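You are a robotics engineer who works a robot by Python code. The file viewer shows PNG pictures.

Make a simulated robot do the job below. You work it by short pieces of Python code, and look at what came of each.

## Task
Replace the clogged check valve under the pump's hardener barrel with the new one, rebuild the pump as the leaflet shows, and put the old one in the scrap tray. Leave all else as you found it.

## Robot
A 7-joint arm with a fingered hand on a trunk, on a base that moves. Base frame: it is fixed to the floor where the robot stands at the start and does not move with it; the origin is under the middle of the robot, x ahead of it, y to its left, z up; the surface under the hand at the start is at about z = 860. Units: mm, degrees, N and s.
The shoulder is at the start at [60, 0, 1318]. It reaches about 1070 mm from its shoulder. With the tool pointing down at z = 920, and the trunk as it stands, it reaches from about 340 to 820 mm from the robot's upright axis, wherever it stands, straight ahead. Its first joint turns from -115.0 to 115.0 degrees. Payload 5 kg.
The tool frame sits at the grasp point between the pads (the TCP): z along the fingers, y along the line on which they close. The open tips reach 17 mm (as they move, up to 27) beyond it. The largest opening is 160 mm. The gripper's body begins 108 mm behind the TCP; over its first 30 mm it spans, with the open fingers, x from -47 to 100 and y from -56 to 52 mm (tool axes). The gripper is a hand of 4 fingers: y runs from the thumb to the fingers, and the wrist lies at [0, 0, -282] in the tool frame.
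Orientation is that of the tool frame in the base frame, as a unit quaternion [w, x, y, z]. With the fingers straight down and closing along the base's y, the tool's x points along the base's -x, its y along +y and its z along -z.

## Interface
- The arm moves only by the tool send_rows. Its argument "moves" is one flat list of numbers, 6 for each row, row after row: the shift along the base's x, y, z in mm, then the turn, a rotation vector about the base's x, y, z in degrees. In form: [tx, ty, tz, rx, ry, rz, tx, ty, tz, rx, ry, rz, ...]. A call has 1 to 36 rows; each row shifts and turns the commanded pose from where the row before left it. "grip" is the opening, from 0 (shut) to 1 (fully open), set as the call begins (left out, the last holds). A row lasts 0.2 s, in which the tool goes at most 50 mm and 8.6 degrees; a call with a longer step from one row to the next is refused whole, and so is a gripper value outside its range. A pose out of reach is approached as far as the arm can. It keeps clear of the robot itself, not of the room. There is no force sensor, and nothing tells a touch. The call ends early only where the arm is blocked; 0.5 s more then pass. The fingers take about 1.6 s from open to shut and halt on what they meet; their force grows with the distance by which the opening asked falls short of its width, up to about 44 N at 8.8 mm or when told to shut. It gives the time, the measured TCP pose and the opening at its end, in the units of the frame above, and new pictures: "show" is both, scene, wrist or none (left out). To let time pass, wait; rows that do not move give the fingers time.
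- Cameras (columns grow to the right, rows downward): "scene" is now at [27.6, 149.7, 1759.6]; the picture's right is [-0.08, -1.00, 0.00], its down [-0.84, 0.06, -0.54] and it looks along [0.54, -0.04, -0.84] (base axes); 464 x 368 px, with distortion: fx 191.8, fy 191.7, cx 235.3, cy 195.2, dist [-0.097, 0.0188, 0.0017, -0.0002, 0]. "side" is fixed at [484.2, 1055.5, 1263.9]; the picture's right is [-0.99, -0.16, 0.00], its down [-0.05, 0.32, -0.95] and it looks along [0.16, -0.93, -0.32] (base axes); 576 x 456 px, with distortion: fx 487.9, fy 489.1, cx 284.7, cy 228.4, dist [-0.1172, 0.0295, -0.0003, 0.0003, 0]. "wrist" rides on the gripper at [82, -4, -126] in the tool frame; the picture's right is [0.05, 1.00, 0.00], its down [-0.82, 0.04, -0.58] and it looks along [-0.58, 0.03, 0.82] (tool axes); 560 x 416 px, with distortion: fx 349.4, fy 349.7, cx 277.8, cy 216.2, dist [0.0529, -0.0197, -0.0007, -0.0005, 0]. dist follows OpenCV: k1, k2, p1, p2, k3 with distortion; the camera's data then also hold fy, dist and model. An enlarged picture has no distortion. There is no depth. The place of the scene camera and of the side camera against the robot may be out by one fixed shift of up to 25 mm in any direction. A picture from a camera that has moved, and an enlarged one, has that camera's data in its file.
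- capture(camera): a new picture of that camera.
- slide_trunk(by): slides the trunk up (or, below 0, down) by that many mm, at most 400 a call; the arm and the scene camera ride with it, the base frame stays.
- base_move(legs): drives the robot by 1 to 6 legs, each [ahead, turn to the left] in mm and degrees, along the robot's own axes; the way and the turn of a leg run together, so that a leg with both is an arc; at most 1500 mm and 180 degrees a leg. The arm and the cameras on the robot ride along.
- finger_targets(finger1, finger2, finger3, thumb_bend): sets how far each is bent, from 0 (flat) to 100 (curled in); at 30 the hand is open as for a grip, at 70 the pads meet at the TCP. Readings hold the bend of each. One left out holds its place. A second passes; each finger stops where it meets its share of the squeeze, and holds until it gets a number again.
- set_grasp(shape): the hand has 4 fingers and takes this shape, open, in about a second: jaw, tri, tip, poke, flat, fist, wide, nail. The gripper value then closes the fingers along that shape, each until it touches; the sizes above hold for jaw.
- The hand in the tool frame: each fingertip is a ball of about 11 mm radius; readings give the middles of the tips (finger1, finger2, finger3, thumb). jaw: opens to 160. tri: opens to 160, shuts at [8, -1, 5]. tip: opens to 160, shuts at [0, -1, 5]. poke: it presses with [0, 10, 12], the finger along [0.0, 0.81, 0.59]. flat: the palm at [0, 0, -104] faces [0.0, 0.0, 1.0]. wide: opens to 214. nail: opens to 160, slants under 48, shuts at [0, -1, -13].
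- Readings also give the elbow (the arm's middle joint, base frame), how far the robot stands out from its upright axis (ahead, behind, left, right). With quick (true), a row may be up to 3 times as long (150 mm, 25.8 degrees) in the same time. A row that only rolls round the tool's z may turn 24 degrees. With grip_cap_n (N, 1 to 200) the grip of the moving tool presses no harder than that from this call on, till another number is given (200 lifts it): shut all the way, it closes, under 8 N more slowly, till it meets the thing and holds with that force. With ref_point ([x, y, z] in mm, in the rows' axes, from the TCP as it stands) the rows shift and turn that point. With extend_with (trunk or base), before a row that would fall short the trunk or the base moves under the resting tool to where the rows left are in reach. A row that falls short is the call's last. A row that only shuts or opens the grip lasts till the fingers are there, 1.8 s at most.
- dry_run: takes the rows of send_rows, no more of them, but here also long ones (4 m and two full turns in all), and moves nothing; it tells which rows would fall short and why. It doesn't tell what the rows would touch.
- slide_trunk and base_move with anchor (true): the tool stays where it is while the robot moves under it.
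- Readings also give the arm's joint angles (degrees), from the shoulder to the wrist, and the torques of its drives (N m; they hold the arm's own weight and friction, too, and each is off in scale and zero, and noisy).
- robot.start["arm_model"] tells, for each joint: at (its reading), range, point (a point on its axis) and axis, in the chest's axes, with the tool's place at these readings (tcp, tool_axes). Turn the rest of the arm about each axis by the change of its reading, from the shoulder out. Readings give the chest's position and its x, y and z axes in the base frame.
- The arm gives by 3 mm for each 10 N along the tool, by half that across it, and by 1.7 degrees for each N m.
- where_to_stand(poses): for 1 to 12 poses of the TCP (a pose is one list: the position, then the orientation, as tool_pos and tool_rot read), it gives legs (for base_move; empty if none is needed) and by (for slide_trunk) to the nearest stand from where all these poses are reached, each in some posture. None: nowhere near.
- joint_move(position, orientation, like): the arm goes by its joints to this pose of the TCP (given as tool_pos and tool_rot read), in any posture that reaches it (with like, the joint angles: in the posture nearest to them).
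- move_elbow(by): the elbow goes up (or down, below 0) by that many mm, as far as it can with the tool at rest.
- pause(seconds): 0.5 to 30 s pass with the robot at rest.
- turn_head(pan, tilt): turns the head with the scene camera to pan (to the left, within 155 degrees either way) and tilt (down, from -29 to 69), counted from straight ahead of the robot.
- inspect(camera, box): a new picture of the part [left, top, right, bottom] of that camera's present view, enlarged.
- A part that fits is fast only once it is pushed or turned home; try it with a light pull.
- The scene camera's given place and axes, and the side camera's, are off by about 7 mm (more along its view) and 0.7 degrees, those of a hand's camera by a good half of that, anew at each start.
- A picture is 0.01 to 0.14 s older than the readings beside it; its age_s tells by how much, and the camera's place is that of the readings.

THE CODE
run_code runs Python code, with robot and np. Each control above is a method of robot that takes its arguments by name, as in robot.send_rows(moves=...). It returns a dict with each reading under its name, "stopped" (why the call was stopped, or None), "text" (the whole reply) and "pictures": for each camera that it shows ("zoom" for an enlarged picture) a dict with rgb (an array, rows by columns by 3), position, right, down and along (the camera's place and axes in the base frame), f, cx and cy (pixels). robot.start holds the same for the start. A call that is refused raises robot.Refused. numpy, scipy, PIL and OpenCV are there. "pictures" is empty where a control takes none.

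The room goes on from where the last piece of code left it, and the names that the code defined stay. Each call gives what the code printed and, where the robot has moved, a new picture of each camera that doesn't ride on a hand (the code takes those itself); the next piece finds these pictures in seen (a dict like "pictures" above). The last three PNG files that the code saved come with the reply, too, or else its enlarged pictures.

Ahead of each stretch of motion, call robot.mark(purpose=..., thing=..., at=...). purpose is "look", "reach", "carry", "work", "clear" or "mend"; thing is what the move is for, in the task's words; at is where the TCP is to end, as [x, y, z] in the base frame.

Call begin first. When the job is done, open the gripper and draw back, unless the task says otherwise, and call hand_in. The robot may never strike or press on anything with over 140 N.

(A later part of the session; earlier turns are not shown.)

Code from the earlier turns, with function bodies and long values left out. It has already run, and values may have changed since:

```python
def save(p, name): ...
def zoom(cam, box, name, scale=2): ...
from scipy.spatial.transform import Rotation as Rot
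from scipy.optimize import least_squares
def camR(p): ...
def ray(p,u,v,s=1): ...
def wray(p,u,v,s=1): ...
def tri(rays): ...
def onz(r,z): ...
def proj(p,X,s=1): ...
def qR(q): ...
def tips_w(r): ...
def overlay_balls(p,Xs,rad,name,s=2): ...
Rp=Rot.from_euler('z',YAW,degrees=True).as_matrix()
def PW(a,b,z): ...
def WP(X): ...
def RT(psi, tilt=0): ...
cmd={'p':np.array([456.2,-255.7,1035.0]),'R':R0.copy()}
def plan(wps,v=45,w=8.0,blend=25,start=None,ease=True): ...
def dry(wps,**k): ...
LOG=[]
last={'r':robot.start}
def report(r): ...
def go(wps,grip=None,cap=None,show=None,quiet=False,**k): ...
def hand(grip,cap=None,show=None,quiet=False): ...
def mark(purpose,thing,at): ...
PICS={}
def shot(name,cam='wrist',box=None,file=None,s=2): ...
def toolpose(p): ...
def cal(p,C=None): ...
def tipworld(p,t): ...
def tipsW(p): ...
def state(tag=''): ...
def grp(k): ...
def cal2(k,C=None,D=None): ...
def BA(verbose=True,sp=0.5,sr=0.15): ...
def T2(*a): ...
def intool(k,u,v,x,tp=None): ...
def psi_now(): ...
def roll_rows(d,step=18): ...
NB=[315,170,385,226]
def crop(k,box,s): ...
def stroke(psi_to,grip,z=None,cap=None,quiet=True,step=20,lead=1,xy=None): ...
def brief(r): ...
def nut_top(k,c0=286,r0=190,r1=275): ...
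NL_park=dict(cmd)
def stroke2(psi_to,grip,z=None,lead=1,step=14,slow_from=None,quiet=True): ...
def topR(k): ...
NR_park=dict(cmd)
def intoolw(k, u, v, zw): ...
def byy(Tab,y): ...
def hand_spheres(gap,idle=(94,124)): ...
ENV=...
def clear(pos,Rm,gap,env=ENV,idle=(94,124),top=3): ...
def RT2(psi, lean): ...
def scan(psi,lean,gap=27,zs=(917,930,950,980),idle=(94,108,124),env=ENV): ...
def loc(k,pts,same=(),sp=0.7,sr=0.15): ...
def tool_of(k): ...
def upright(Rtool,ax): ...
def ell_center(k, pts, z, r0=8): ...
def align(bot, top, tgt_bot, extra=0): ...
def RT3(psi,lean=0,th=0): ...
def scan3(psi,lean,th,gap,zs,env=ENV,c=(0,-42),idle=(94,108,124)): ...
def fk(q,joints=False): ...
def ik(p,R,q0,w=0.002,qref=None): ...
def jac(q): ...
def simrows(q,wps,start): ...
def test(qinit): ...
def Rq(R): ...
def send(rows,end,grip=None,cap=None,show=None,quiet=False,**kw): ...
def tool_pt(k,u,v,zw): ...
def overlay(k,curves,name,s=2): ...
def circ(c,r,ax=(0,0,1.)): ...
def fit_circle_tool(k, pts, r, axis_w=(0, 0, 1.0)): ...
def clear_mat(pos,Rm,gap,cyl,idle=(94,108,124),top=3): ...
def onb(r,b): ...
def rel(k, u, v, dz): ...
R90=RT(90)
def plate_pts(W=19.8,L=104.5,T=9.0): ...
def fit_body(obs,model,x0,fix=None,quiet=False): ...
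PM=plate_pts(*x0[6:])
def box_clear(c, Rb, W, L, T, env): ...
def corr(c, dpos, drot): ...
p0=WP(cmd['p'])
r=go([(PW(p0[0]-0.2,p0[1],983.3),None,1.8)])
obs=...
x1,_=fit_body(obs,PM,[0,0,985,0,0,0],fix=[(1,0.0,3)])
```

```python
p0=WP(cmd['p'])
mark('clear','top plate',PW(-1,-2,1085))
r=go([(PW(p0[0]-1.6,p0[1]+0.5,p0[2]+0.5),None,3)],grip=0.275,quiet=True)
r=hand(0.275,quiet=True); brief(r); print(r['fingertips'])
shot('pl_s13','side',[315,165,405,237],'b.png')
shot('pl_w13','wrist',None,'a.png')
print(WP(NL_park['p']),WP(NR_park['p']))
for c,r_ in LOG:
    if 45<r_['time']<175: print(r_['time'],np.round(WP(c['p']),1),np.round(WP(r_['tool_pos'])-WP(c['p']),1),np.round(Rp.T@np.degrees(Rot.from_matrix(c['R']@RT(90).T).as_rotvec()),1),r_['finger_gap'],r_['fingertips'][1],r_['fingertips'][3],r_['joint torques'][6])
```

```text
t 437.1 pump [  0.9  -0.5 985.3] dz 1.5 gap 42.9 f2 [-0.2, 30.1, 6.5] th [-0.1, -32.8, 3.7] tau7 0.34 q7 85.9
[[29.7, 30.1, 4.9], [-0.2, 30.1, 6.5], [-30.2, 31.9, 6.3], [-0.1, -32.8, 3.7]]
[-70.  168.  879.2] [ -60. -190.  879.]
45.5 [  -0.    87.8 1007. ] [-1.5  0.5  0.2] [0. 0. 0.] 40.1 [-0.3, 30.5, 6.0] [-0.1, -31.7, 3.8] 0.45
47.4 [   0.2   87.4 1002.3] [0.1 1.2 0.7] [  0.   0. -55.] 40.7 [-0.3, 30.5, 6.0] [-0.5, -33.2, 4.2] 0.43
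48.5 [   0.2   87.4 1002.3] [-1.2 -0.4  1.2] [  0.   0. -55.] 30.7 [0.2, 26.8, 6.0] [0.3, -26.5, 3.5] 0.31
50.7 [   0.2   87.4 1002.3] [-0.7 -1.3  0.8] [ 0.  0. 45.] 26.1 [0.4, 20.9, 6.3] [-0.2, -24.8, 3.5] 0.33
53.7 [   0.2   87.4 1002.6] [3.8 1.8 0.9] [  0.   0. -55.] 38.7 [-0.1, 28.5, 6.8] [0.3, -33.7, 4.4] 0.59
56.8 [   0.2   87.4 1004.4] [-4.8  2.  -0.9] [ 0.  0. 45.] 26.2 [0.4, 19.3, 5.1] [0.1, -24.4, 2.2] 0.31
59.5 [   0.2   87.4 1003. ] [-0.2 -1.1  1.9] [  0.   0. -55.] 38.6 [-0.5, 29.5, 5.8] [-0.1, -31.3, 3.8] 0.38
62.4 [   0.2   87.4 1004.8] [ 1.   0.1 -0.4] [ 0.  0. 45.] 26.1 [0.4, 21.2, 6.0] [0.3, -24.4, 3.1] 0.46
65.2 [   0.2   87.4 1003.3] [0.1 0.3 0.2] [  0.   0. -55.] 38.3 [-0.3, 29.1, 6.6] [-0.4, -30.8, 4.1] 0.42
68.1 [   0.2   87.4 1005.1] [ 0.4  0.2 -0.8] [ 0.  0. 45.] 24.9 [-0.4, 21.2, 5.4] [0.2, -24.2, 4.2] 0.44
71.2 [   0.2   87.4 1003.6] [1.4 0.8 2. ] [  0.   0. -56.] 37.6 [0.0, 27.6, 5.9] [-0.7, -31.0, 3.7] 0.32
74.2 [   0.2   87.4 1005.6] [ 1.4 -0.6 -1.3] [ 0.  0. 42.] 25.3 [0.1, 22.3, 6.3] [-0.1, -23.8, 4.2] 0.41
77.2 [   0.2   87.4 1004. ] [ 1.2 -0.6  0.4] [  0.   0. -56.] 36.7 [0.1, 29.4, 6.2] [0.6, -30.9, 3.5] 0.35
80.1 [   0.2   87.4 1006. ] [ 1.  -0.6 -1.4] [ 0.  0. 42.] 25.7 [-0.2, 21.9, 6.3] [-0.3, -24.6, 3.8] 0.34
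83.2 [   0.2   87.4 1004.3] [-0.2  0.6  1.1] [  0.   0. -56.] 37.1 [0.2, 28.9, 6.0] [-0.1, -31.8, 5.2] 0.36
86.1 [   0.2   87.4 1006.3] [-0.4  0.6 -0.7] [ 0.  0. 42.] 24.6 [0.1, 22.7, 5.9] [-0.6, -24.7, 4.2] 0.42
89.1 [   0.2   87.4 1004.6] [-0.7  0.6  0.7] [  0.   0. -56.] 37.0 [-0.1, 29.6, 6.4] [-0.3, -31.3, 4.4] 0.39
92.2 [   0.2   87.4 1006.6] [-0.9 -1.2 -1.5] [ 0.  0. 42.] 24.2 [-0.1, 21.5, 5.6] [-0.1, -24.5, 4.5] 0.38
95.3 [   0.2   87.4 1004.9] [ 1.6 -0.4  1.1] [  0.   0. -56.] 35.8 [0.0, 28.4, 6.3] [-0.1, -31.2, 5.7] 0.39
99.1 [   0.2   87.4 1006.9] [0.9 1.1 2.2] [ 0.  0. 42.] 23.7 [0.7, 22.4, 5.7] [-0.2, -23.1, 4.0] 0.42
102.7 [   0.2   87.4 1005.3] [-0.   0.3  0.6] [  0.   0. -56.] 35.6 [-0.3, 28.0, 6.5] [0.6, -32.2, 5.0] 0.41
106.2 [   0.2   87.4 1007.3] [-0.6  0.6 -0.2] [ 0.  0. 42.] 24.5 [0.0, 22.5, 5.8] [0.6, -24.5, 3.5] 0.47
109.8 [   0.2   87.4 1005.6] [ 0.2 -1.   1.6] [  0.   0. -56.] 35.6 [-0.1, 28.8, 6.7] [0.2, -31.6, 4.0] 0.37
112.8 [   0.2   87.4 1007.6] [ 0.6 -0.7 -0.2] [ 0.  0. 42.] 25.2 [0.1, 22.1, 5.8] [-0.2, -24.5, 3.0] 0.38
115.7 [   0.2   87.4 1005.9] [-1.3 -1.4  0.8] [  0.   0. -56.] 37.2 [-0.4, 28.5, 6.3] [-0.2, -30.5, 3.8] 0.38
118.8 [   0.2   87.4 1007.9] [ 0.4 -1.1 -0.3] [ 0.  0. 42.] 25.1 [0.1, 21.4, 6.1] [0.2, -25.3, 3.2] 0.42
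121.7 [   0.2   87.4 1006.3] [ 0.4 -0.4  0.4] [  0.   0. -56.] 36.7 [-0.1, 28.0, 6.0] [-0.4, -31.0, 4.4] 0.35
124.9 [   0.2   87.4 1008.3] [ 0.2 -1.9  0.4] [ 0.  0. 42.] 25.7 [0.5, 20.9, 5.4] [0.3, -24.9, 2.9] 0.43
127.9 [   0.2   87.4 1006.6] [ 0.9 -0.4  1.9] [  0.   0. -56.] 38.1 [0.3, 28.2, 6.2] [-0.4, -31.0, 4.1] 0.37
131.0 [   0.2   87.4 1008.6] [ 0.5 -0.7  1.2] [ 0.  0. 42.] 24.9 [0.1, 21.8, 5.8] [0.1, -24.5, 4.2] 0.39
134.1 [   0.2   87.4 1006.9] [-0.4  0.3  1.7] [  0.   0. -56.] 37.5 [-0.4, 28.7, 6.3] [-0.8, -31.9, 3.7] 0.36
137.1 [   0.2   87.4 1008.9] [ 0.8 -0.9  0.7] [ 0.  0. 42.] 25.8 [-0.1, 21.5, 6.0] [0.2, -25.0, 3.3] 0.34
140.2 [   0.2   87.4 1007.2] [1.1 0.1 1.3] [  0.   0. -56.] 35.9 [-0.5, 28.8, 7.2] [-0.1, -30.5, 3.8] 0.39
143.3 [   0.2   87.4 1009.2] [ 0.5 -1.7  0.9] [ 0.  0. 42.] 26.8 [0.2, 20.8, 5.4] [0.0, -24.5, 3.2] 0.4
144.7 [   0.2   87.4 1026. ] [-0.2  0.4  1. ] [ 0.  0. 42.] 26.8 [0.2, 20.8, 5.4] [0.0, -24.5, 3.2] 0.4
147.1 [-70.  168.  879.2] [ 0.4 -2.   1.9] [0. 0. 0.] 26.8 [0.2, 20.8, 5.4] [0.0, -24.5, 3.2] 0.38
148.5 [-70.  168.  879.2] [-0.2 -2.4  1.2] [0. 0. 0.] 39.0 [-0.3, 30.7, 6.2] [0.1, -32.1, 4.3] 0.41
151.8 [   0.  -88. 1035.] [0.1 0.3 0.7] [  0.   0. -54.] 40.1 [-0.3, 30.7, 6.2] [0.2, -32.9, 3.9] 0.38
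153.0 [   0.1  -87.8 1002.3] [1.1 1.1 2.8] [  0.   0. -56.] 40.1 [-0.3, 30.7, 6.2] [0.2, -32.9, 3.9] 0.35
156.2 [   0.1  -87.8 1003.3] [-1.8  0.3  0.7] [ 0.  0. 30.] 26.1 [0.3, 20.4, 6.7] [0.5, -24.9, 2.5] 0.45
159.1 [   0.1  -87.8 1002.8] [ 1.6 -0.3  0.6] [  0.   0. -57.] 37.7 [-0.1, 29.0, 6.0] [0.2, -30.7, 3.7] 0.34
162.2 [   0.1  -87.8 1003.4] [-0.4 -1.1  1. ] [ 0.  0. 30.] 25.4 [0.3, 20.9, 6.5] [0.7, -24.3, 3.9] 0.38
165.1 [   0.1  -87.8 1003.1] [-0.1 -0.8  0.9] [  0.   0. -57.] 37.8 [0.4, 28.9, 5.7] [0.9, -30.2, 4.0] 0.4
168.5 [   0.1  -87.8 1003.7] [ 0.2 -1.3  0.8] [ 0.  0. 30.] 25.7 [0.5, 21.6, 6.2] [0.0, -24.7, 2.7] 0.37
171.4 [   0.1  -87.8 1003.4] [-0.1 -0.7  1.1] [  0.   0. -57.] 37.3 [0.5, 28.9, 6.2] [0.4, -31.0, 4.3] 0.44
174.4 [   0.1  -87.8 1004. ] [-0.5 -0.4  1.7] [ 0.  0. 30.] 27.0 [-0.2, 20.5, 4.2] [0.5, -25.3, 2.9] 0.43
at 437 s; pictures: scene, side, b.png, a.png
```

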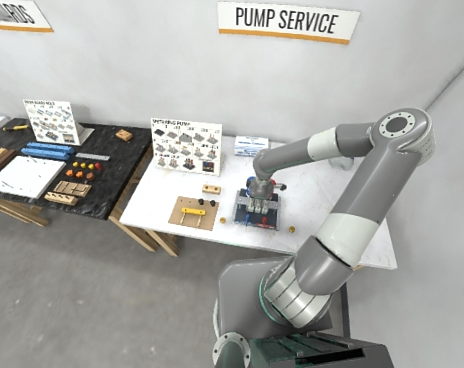

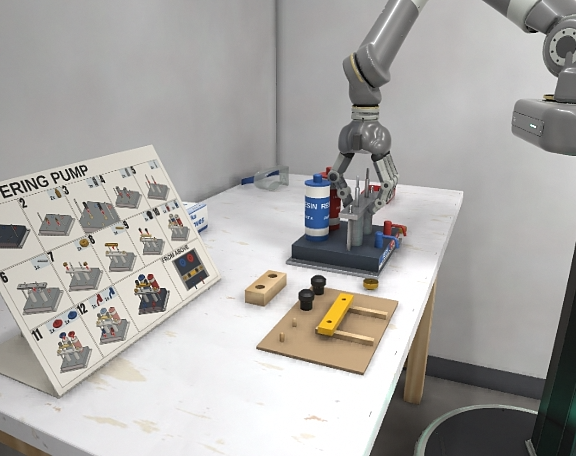

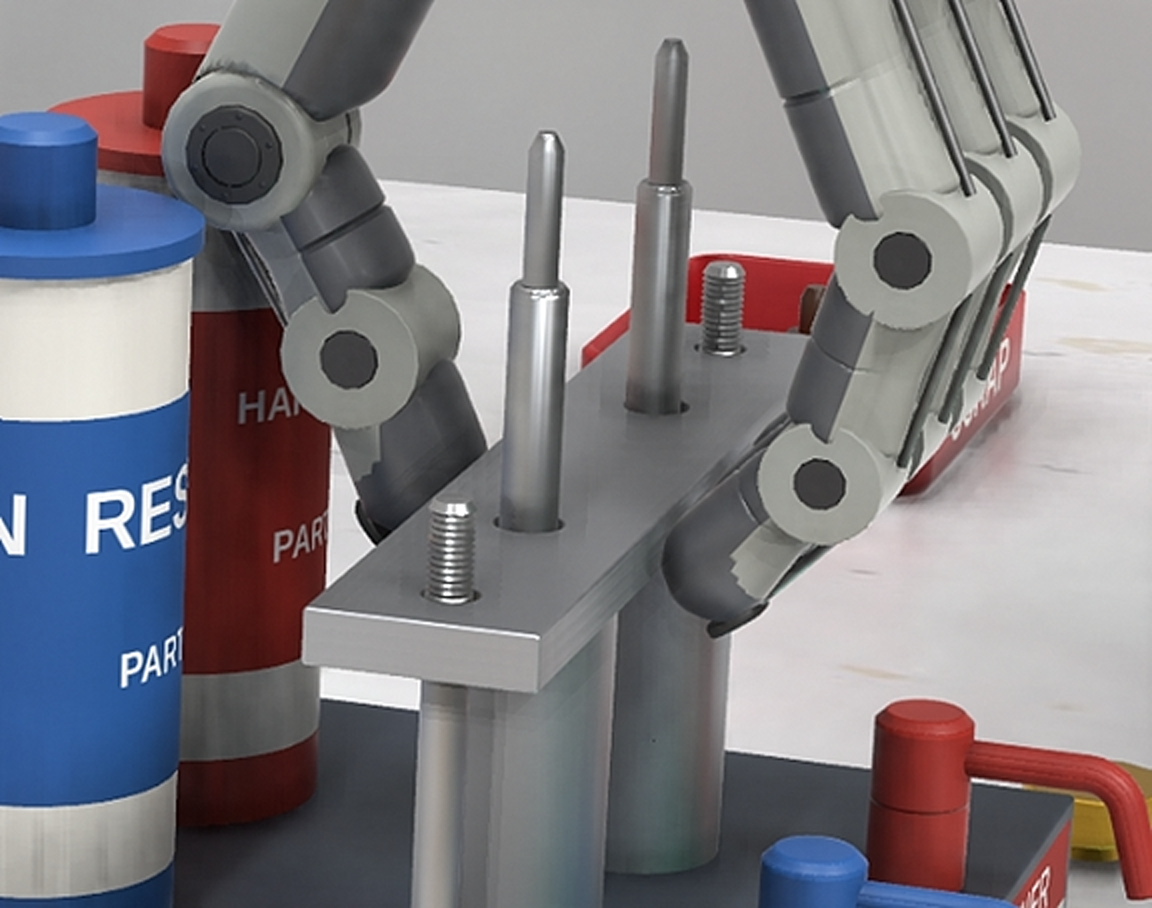

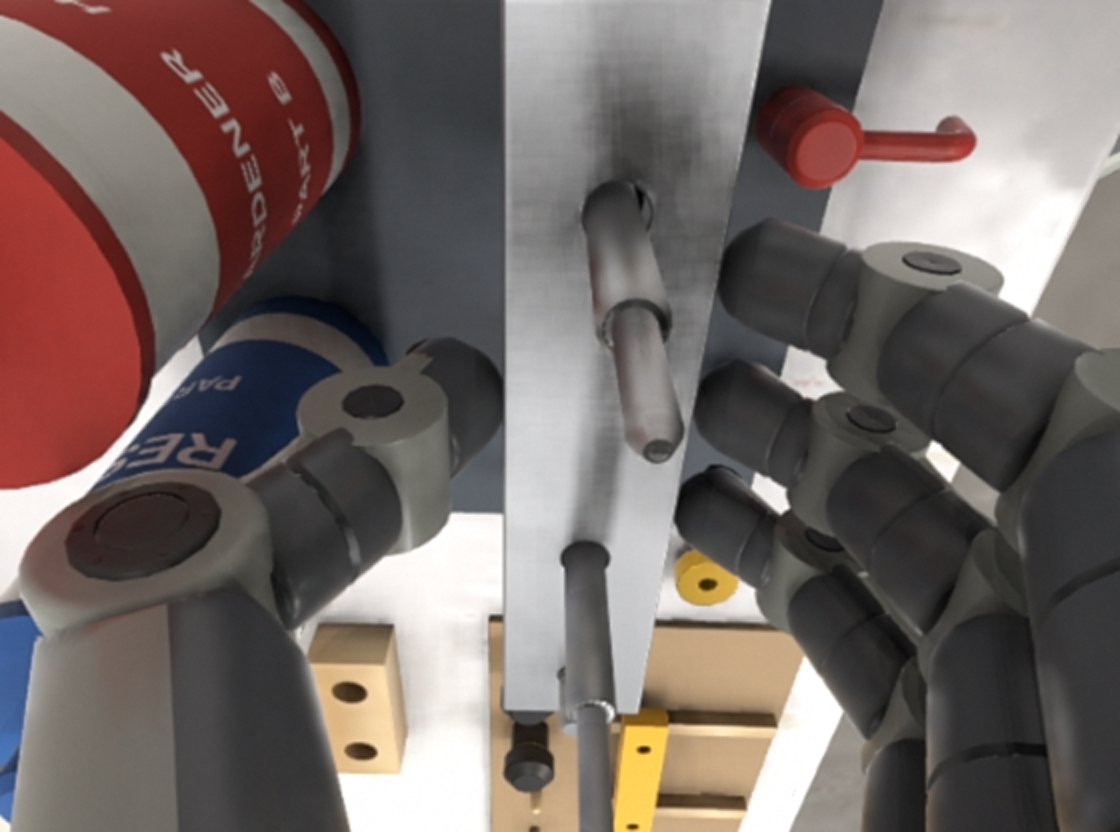

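```python
obs=[('pl_s13',n,u,v) for n,u,v in [('h1',720,349),('h2',656,407),('h3',529,524),('h4',451,595),('BL',303,607),('FL',540,636),('BLb',303,663),('FLb',537,693)]]
x1,_=fit_body(obs,PM,[0,0,985,0,0,0],fix=[(1,0.0,3)])
X,e=T2(('pl_w13',707,584),('pl_s',637,198)); print('left nut',WP(X),e, WP(onz(wray(cal2('pl_s'),637,198,2),874.4)))
NLp=WP(X)
RN=RT3(100,0,2.5)
p0=WP(cmd['p'])
wps=[(PW(p0[0]+0.2,p0[1]+0.3,1010),None,10),(PW(-0.5,-1,1085),R90,30),(PW(-45,70,1090),RT3(94,0,1),44),(PW(NLp[0]-1,NLp[1]-4,1030),RN,44),(PW(NLp[0]-1,NLp[1]-1.5,945),RN,32)]
Q=simrows(r['joint angles'],wps,dict(cmd)); print(len(Q),Q.min(0).round(),Q.max(0).round(),Q[-1].round())
ENV['plate']=(0,88,26,974,985); ENV['plateR']=(0,-88,26,974,985)
rows,_=plan(wps); p,R=cmd['p'].copy(),cmd['R'].copy(); worst=[]
for r_ in rows:
    p=p+r_[:3]; R=Rot.from_rotvec(np.radians(r_[3:])).as_matrix()@R
    worst.append((clear(WP(p),R,43,ENV,idle=(32,),top=1)[0],np.round(WP(p)).tolist()))
print(sorted(worst)[:5])
print('at nut',clear((NLp[0],NLp[1],879),RN,40,ENV,top=3),'open',clear((NLp[0],NLp[1],945),RN,160,ENV,top=3))
```

```text
fit [0.08, 0.0, 984.02, 0.16, 0.05, 0.02] rms 0.12 max 0.34
left nut [-70.1 165.2 874.8] [0.5, 0.5] [-69.4 164.5 874.4]
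13 [ 23.  43.  53. 122. 122. -61.  79.] [ 58.  59.  72. 128. 142. -52.  98.] [ 23.  59.  53. 122. 122. -52.  98.]
[((1.9, 'lidR', 'th'), [-1.0, -2.0, 989.0]), ((8.4, 'lidR', 'th'), [-1.0, -2.0, 999.0]), ((17.4, 'lidR', 'th'), [-1.0, -1.0, 1015.0]), ((19.0, 'pinL', 'idle'), [-1.0, -1.0, 1040.0]), ((21.9, 'pinL', 'idle'), [-1.0, -0.0, 1070.0])]
at nut [(10.9, 'plate', 'cam'), (19.6, 'tieL', 'cam'), (30.7, 'rodL', 'cam')] open [(38.1, 'pinL', 'cam'), (45.9, 'plate', 'th'), (52.3, 'rodL', 'cam')]
at 437 s; pictures: none, as the robot has not moved
```

```python
RN=RT(85)
print('at nut',clear((NLp[0],NLp[1],879),RN,40,ENV,top=3))
wps=[(PW(p0[0]+0.2,p0[1]+0.5,1010),None,10),(PW(-0.5,-1,1085),R90,30),(PW(-45,70,1090),RT(88),44),(PW(NLp[0]-1,NLp[1]-4,1030),RN,44),(PW(NLp[0]-1,NLp[1]-1.5,950),RN,32)]
r=go(wps[:],quiet=True); brief(r)
mark('reach','left brass nut',PW(NLp[0]-1,NLp[1],880))
r=robot.set_grasp(shape='tip'); last['r']=r
r=go([(PW(NLp[0]-1,NLp[1]-1.5,906),None,6)],grip=0.25)
shot('n_w','wrist',[160,80,480,320],'a.png')
shot('n_s','side',[335,245,405,301],'b.png')
shot('pl_s14','side',[315,165,405,237],'c.png')
```

```text
at nut [(30.6, 'plate', 'palm'), (47.8, 'tieL', 'cam'), (52.0, 'rodL', 'cam')]
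t 440.2 pump [-69.1 164.6 948.4] dz -1.6 gap 44.9 f2 [0.5, 33.0, 6.8] th [0.9, -33.6, 3.8] tau7 0.45 q7 113.3
t 443.4 stop None pump [-71.9 165.5 905.7] err(pump) [-0.7  1.8 -0.3] rot [-0.09, 0.07, -0.03] gap 41.9
  tips [[30.2, 124.4, -13.5], [1.1, 29.6, 6.3], [-29.8, 125.1, -15.0], [0.0, -36.9, 5.3]] bend [2.0, 60.0, 1.0, 59.0]
  q [16.9, 59.1, 44.8, 121.7, 112.6, -44.2, 117.3] tau [0.16, -23.1, 7.56, -1.5, 0.16, -0.05, 0.44]
at 443 s; pictures: scene, side, a.png, b.png, c.png
```

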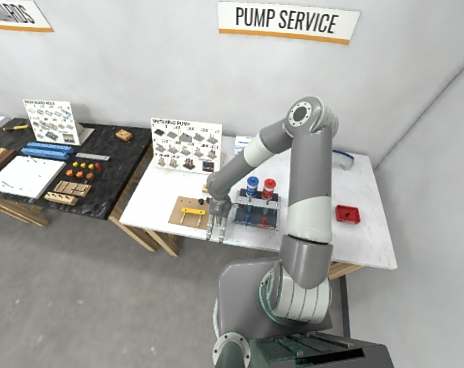

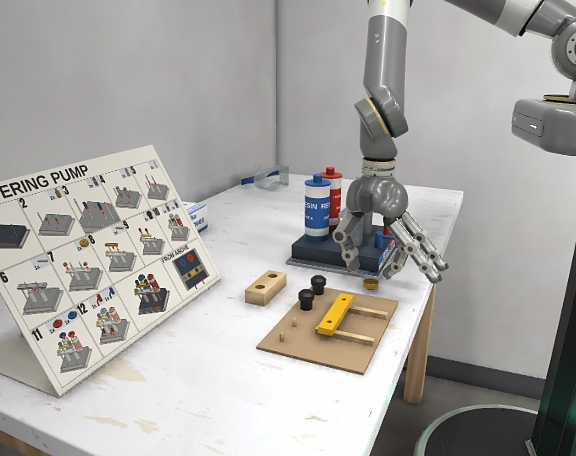

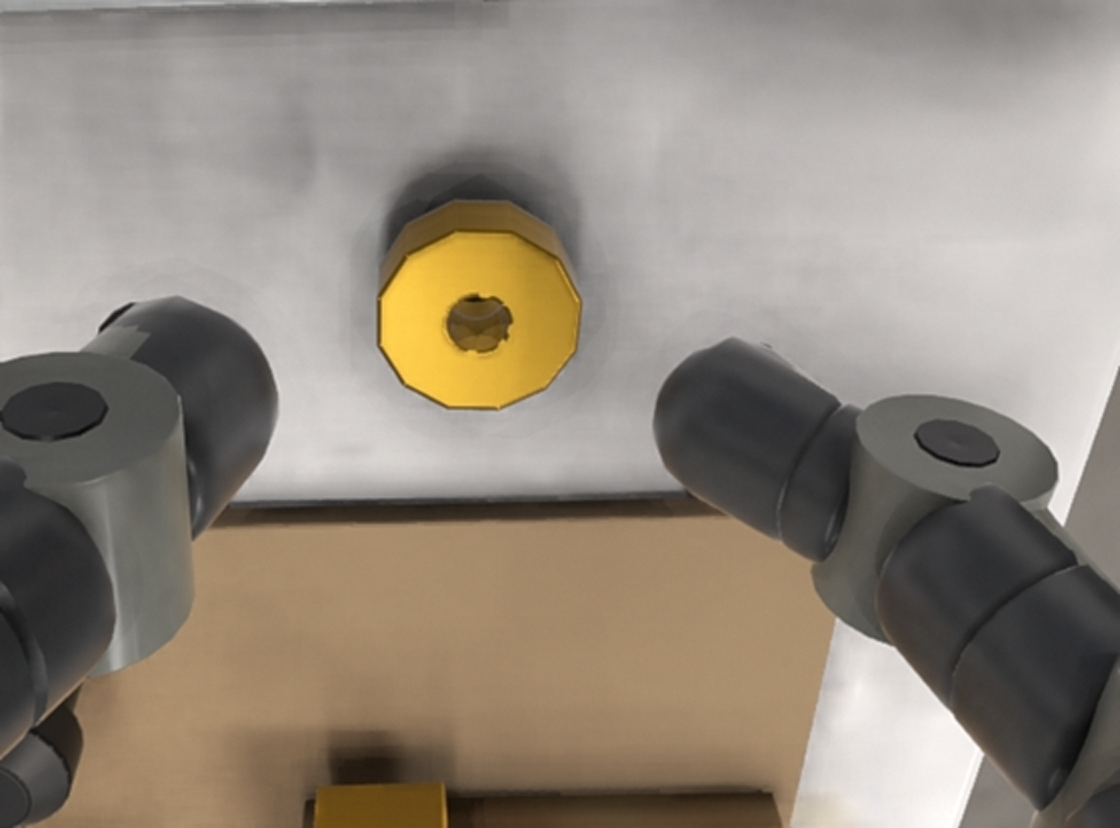

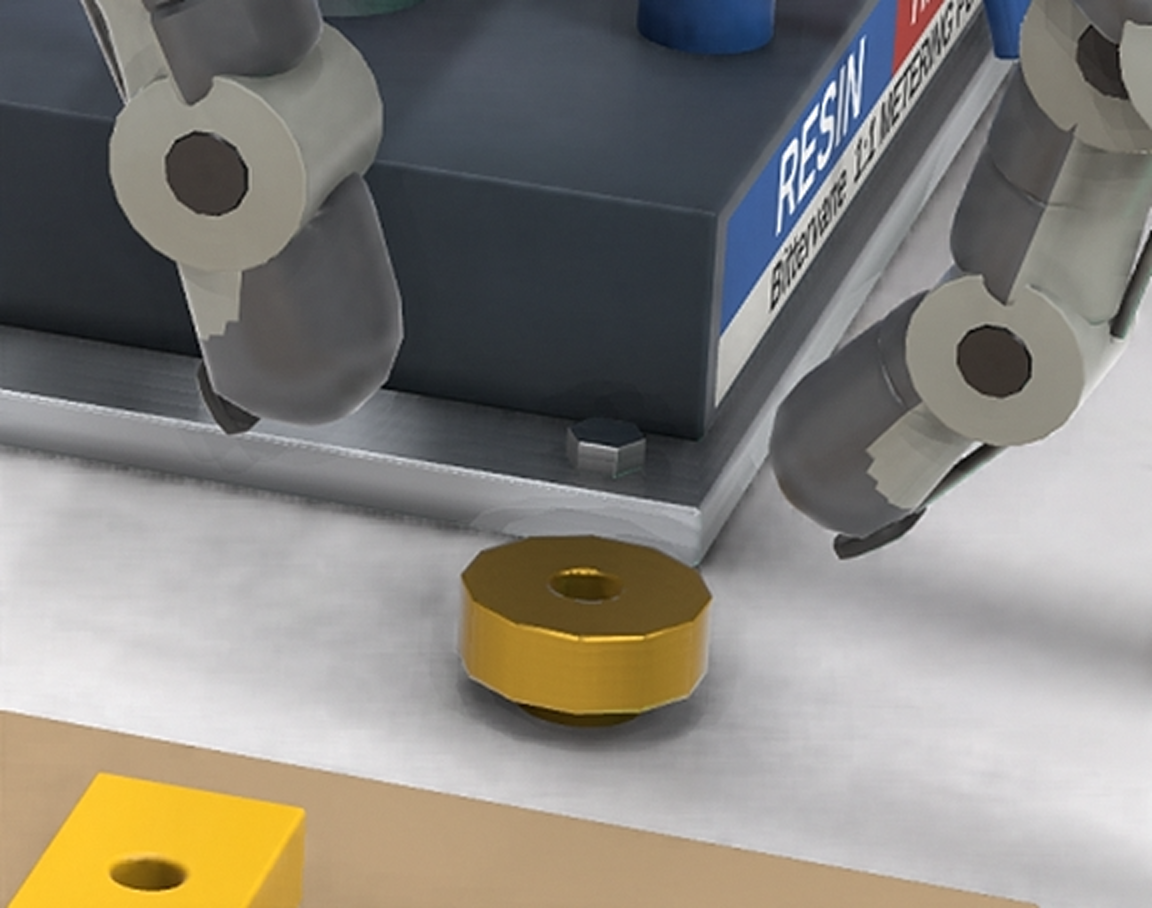

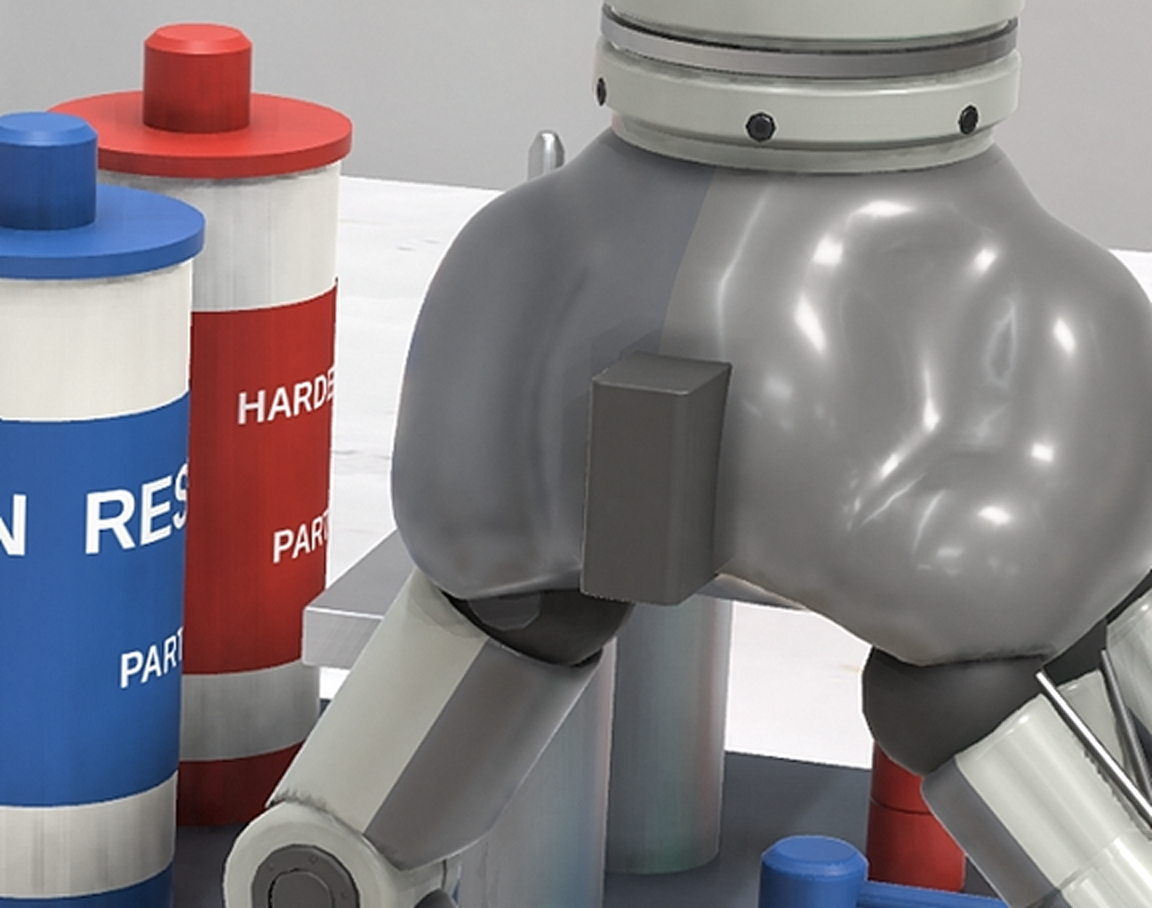

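```python
X,e=T2(('n_w',479,323),('n_s',586,585)); tp,Rm=tool_of('n_w'); print(WP(X),e,WP(tp))
t_,w_=rel('n_w',479,323,874.5-905.7); print(t_,w_)
d=w_-Rp.T@RN@np.array([0,-1.0,0]); p0=WP(cmd['p']); print(d)
r=go([(PW(p0[0]+d[0],p0[1]+d[1]-0.2,893),None,10),(PW(p0[0]+d[0],p0[1]+d[1]-0.2,880.2),None,6)],blend=2)
shot('n_w2','wrist',[160,80,480,320],'a.png')
shot('n_s2','side',[335,255,405,311],'b.png')
```

```text
[-69.9 166.8 875. ] [0.0, 0.0] [-70.4 166.1 905.8]
[-1.1 -0.4 31.2] [  0.4   1.  -31.2]
[ -0.6   1.1 -31.2]
t 444.8 stop None pump [-71.1 167.1 879.3] err(pump) [ 0.6  2.5 -0.9] rot [-0.09, 0.07, 0.06] gap 41.6
  tips [[30.6, 125.2, -15.0], [1.1, 29.6, 6.3], [-29.8, 125.1, -15.0], [-0.4, -31.6, 3.7]] bend [1.0, 60.0, 1.0, 60.0]
  q [15.3, 62.3, 42.5, 120.2, 108.4, -43.1, 119.5] tau [-0.57, -23.73, 7.54, -0.69, 0.12, -0.02, 0.48]
at 445 s; pictures: scene, side, a.png, b.png
```

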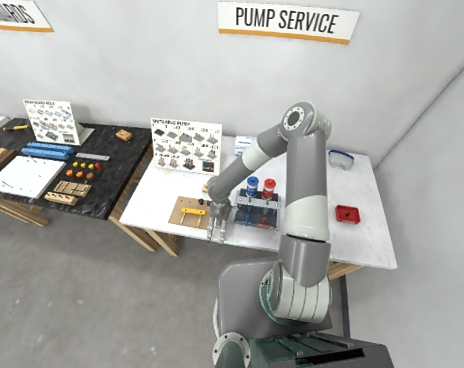

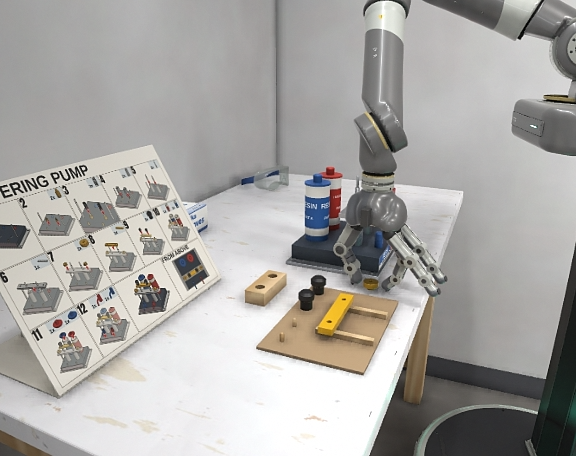

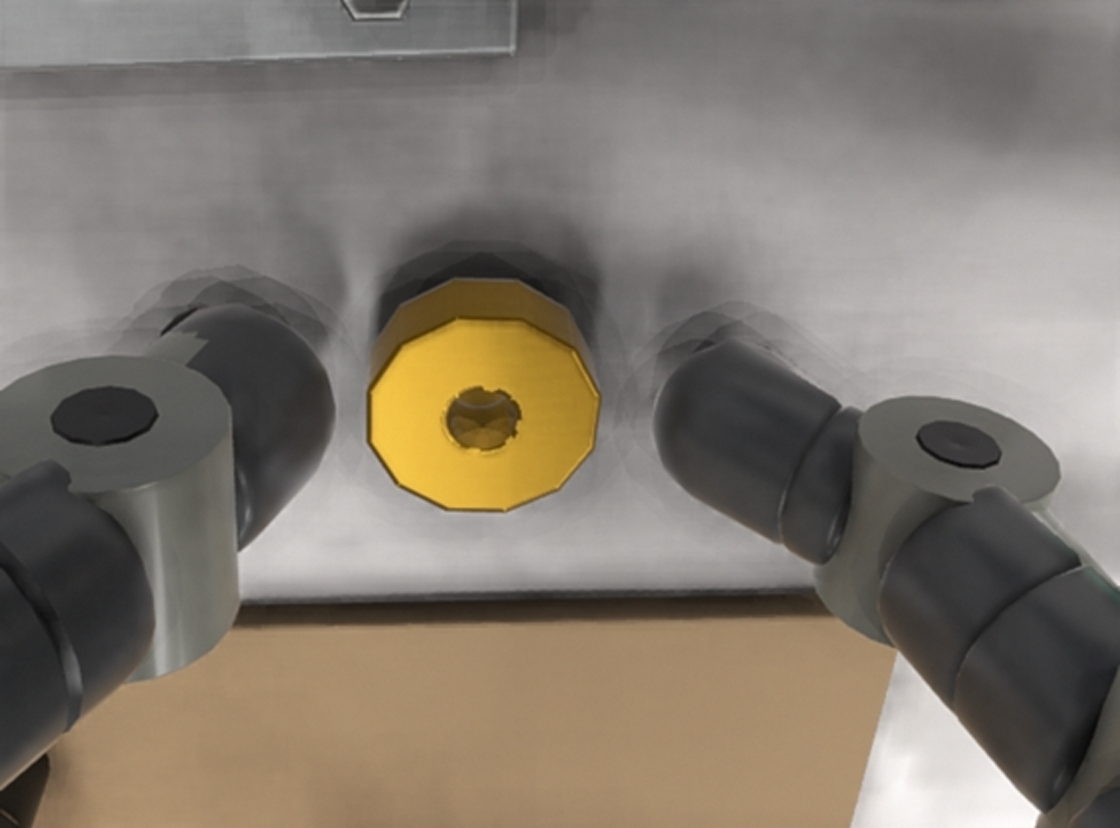

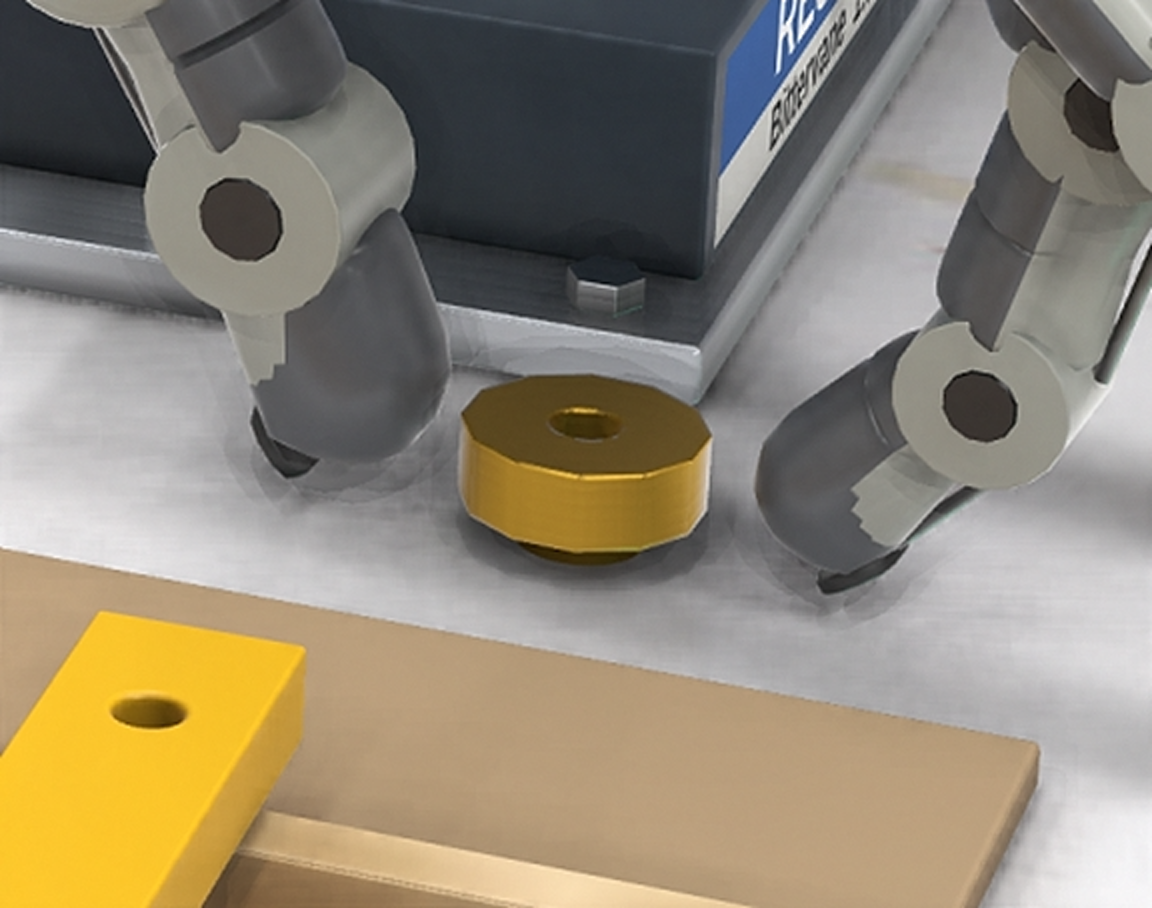

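```python
r=hand(0.1,20,quiet=True); brief(r)
p0=WP(cmd['p'])
mark('carry','left brass nut',PW(0.5,87.5,1008))
r=go([(PW(p0[0],p0[1],p0[2]+20),None,8)])
shot('n_w3','wrist',[160,80,480,320],'a.png')
shot('n_s3','side',[335,245,405,301],'b.png')
```

```text
t 445.9 pump [-71.1 167.2 879.2] dz -1.0 gap 25.9 f2 [-0.2, 21.7, 4.8] th [-0.4, -24.6, 3.1] tau7 0.36 q7 119.6
t 447.1 stop None pump [-72.1 166.4 899.9] err(pump) [-0.4  1.8 -0.3] rot [-0.09, 0.07, 0.06] gap 25.8
  tips [[30.6, 97.1, 3.7], [0.1, 22.0, 6.8], [-30.8, 102.2, 2.9], [-0.4, -24.6, 3.1]] bend [25.0, 65.0, 19.0, 64.0]
  q [16.3, 59.7, 44.1, 121.4, 111.6, -43.7, 117.9] tau [-0.59, -23.03, 7.58, -1.37, 0.19, -0.18, 0.36]
at 447 s; pictures: scene, side, a.png, b.png
```

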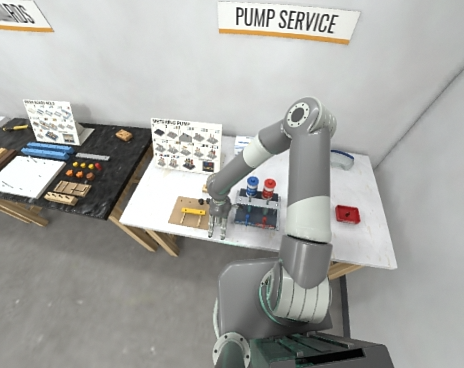

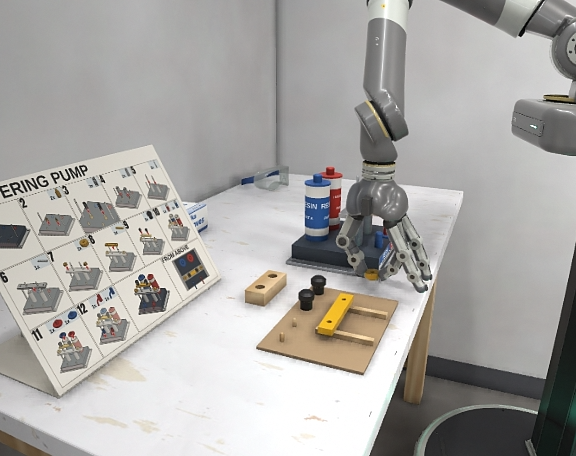

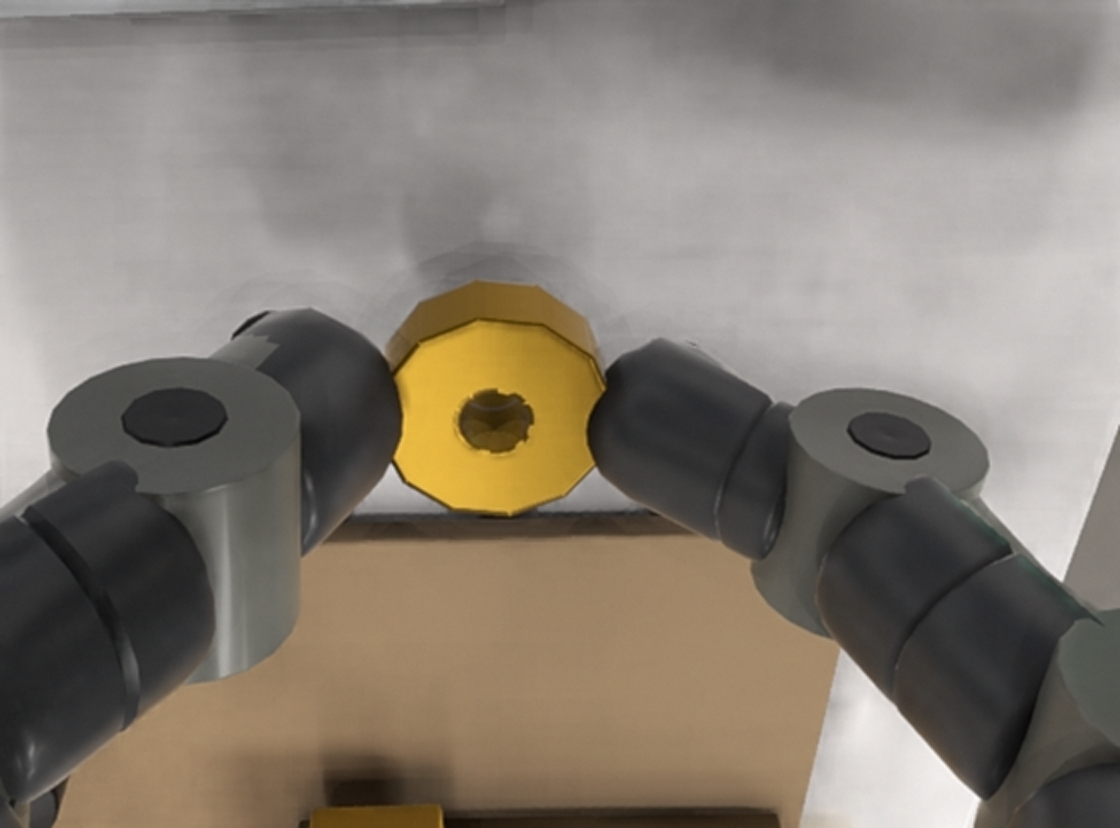

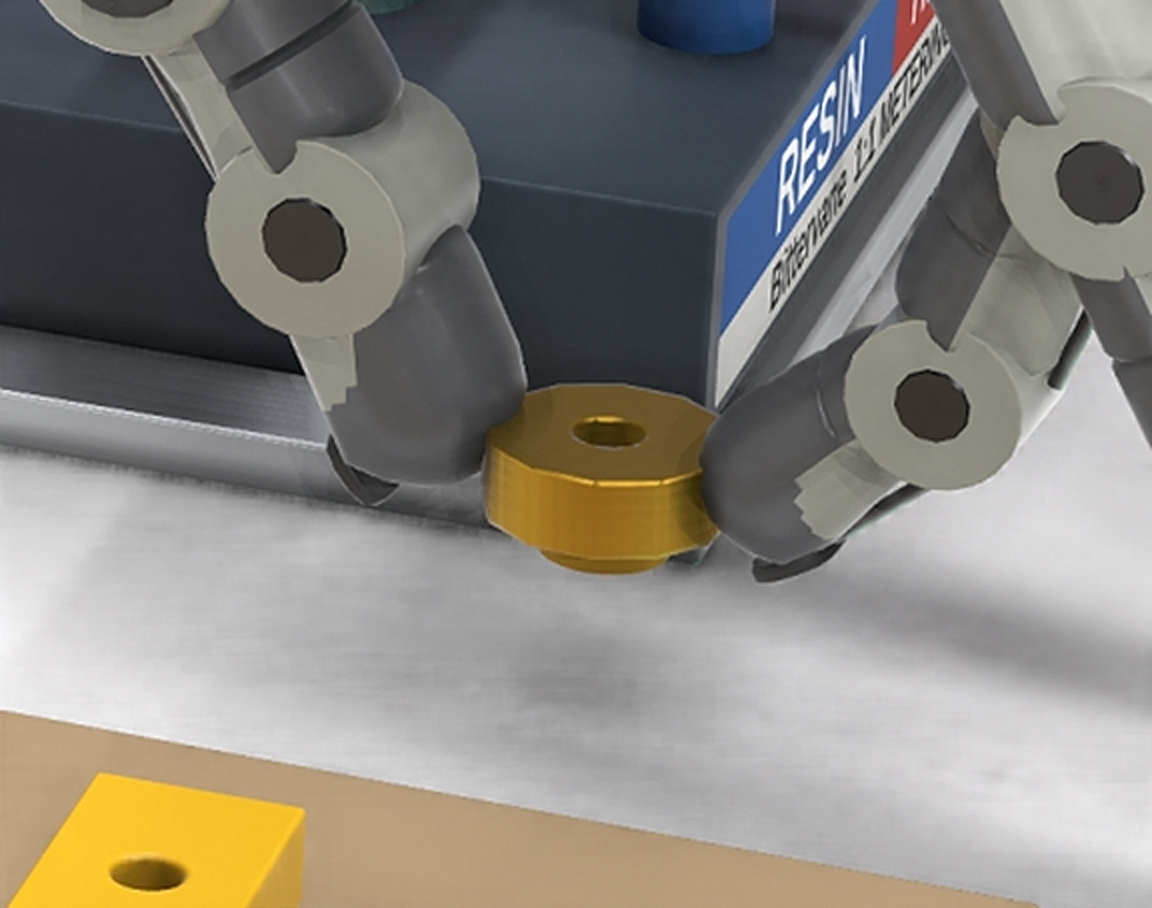

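```python
def fit_ring(obs,c0,r0=14.6,cen=()):
    def res(x):
        c=PW(*x[:3]); n=Rp@np.array([np.tan(np.radians(x[3])),np.tan(np.radians(x[4])),1.]); n/=np.linalg.norm(n); out=[]
        for k,u,v in obs:
            o,d=wray(cal2(k),u,v,2); P=o+d*((c-o)@n)/(d@n); w=abs(d@n) if PICS[k]['cam']!='wrist' else 1
            out.append((np.linalg.norm(P-c)-x[5])*w)
        for k,u,v in cen:
            o,d=wray(cal2(k),u,v,2); out+=list(np.cross(c-o,d))
        return out
    s=least_squares(res,np.r_[c0,0,0,r0]); print('ring',np.round(s.x,2).tolist(),'rms',round(float(np.sqrt(np.mean(s.fun**2))),2)); return s.x
o0=[('n_w2',)+p for p in [(458,318),(520,319),(572,348),(601,395),(596,446),(559,489),(503,511),(443,509),(395,483),(369,440),(370,389),(402,344)]]+[('n_s2',)+p for p in [(462,412),(471,440),(518,465),(585,476),(652,471),(700,453),(712,432),(697,405),(653,384),(592,374),(528,376),(481,389)]]
x=fit_ring(o0,[-70,166,875],cen=[('n_w2',483,419),('n_s2',586,424)])
o1=[('n_w3',)+p for p in [(478,320),(541,323),(590,358),(566,496),(511,516),(447,510),(403,481),(421,342)]]+[('n_s3',)+p for p in [(495,452),(531,474),(592,483),(661,480),(562,384),(624,386),(683,397)]]
x=fit_ring(o1,[-70,166,895],cen=[('n_w3',495,423),('n_s3',608,432)])
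tp,Rm=tool_of('n_w3'); nt_t=Rm.T@(PW(*x[:3])-tp); print('nut top in tool',nt_t)
for psi in (150,147,144,140,36,33,30):
    print(psi,clear((0.5,87.5,1003),RT(psi),26,{k:v for k,v in ENV.items() if k not in('plate','tieL')},top=2),clear((0.5,87.5,1003),RT(psi),38,{k:v for k,v in ENV.items() if k not in('plate','tieL')},top=2))
```

```text
ring [-69.26, 166.85, 874.93, 0.61, 0.51, 14.68] rms 0.24
ring [-71.9, 167.55, 895.46, 1.95, 0.68, 14.78] rms 0.19
nut top in tool [-0.5  0.5  4.6]
150 [(3.8, 'rodL', 'f2'), (5.6, 'pinL', 'f2')] [(3.8, 'rodL', 'f2'), (6.3, 'pinL', 'f2')]
147 [(5.9, 'rodL', 'f2'), (7.5, 'pinL', 'f2')] [(5.9, 'rodL', 'f2'), (8.5, 'pinL', 'f2')]
144 [(7.9, 'rodL', 'f2'), (9.6, 'pinL', 'f2')] [(7.9, 'rodL', 'f2'), (10.7, 'pinL', 'f2')]
140 [(10.4, 'rodL', 'f2'), (12.3, 'pinL', 'f2')] [(10.6, 'rodL', 'f2'), (13.3, 'pinL', 'f2')]
36 [(6.8, 'rodL', 'th'), (7.8, 'pinL', 'th')] [(6.7, 'rodL', 'th'), (7.7, 'pinL', 'th')]
33 [(4.7, 'rodL', 'th'), (5.7, 'pinL', 'th')] [(4.7, 'rodL', 'th'), (5.7, 'pinL', 'th')]
30 [(2.7, 'rodL', 'th'), (3.7, 'pinL', 'th')] [(2.9, 'rodL', 'th'), (3.9, 'pinL', 'th')]
at 447 s; pictures: none, as the robot has not moved
```

```python
R145=RT(145)
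tg=WP(PW(0.5,87.6,1019.5)-R145@nt_t); print(tg)
p0=WP(cmd['p'])
wps=[(PW(p0[0],p0[1],950),None,26),(PW(-62,158,1040),RT(103),38),(PW(-8,96,1075),RT(141),34),(PW(tg[0],tg[1]-1.3,1055),R145,24),(PW(tg[0],tg[1]-1.3,tg[2]),R145,14)]
Q=simrows(r['joint angles'],wps,dict(cmd)); print(len(Q),Q.min(0).round(),Q.max(0).round(),Q[-1].round())
rows,_=plan(wps); p,R=cmd['p'].copy(),cmd['R'].copy(); worst=[]
for r_ in rows:
    p=p+r_[:3]; R=Rot.from_rotvec(np.radians(r_[3:])).as_matrix()@R
    worst.append((clear(WP(p),R,26,ENV,idle=(96,),top=1)[0],np.round(WP(p)).tolist()))
print(sorted(worst)[:5]); assert sorted(worst)[0][0][0]>5.5
r=go(wps)
shot('n_w4','wrist',[160,80,480,320],'a.png')
shot('n_s4','side',NB,'b.png')
shot('n_wf4','wrist',None,'c.png')
```

```text
[   1.2   87.7 1024.1]
13 [ 17.  48.  46. 121. 114. -72.  43.] [ 47.  60.  74. 125. 135. -44. 117.] [ 46.  60.  70. 121. 127. -69.  44.]
[((6.3, 'rodL', 'f2'), [1.0, 86.0, 1024.0]), ((7.1, 'pinL', 'f2'), [1.0, 86.0, 1030.0]), ((7.3, 'pinL', 'f2'), [1.0, 87.0, 1044.0]), ((17.1, 'pinL', 'f2'), [-2.0, 90.0, 1062.0]), ((28.4, 'plate', 'th'), [-72.0, 165.0, 914.0])]
t 450.2 stop None pump [   1.3   87.5 1024.9] err(pump) [0.1 1.  0.8] rot [0.02, 0.11, 0.06] gap 25.6
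  tips [[30.6, 97.1, 3.7], [0.1, 22.0, 6.8], [-30.8, 102.2, 2.9], [-0.4, -24.6, 3.1]] bend [25.0, 65.0, 19.0, 64.0]
  q [45.6, 60.7, 70.2, 121.2, 127.5, -70.0, 44.1] tau [-1.03, -20.25, 9.84, -2.86, 0.16, -0.1, 0.54]
at 450 s; pictures: scene, side, a.png, b.png, c.png
```

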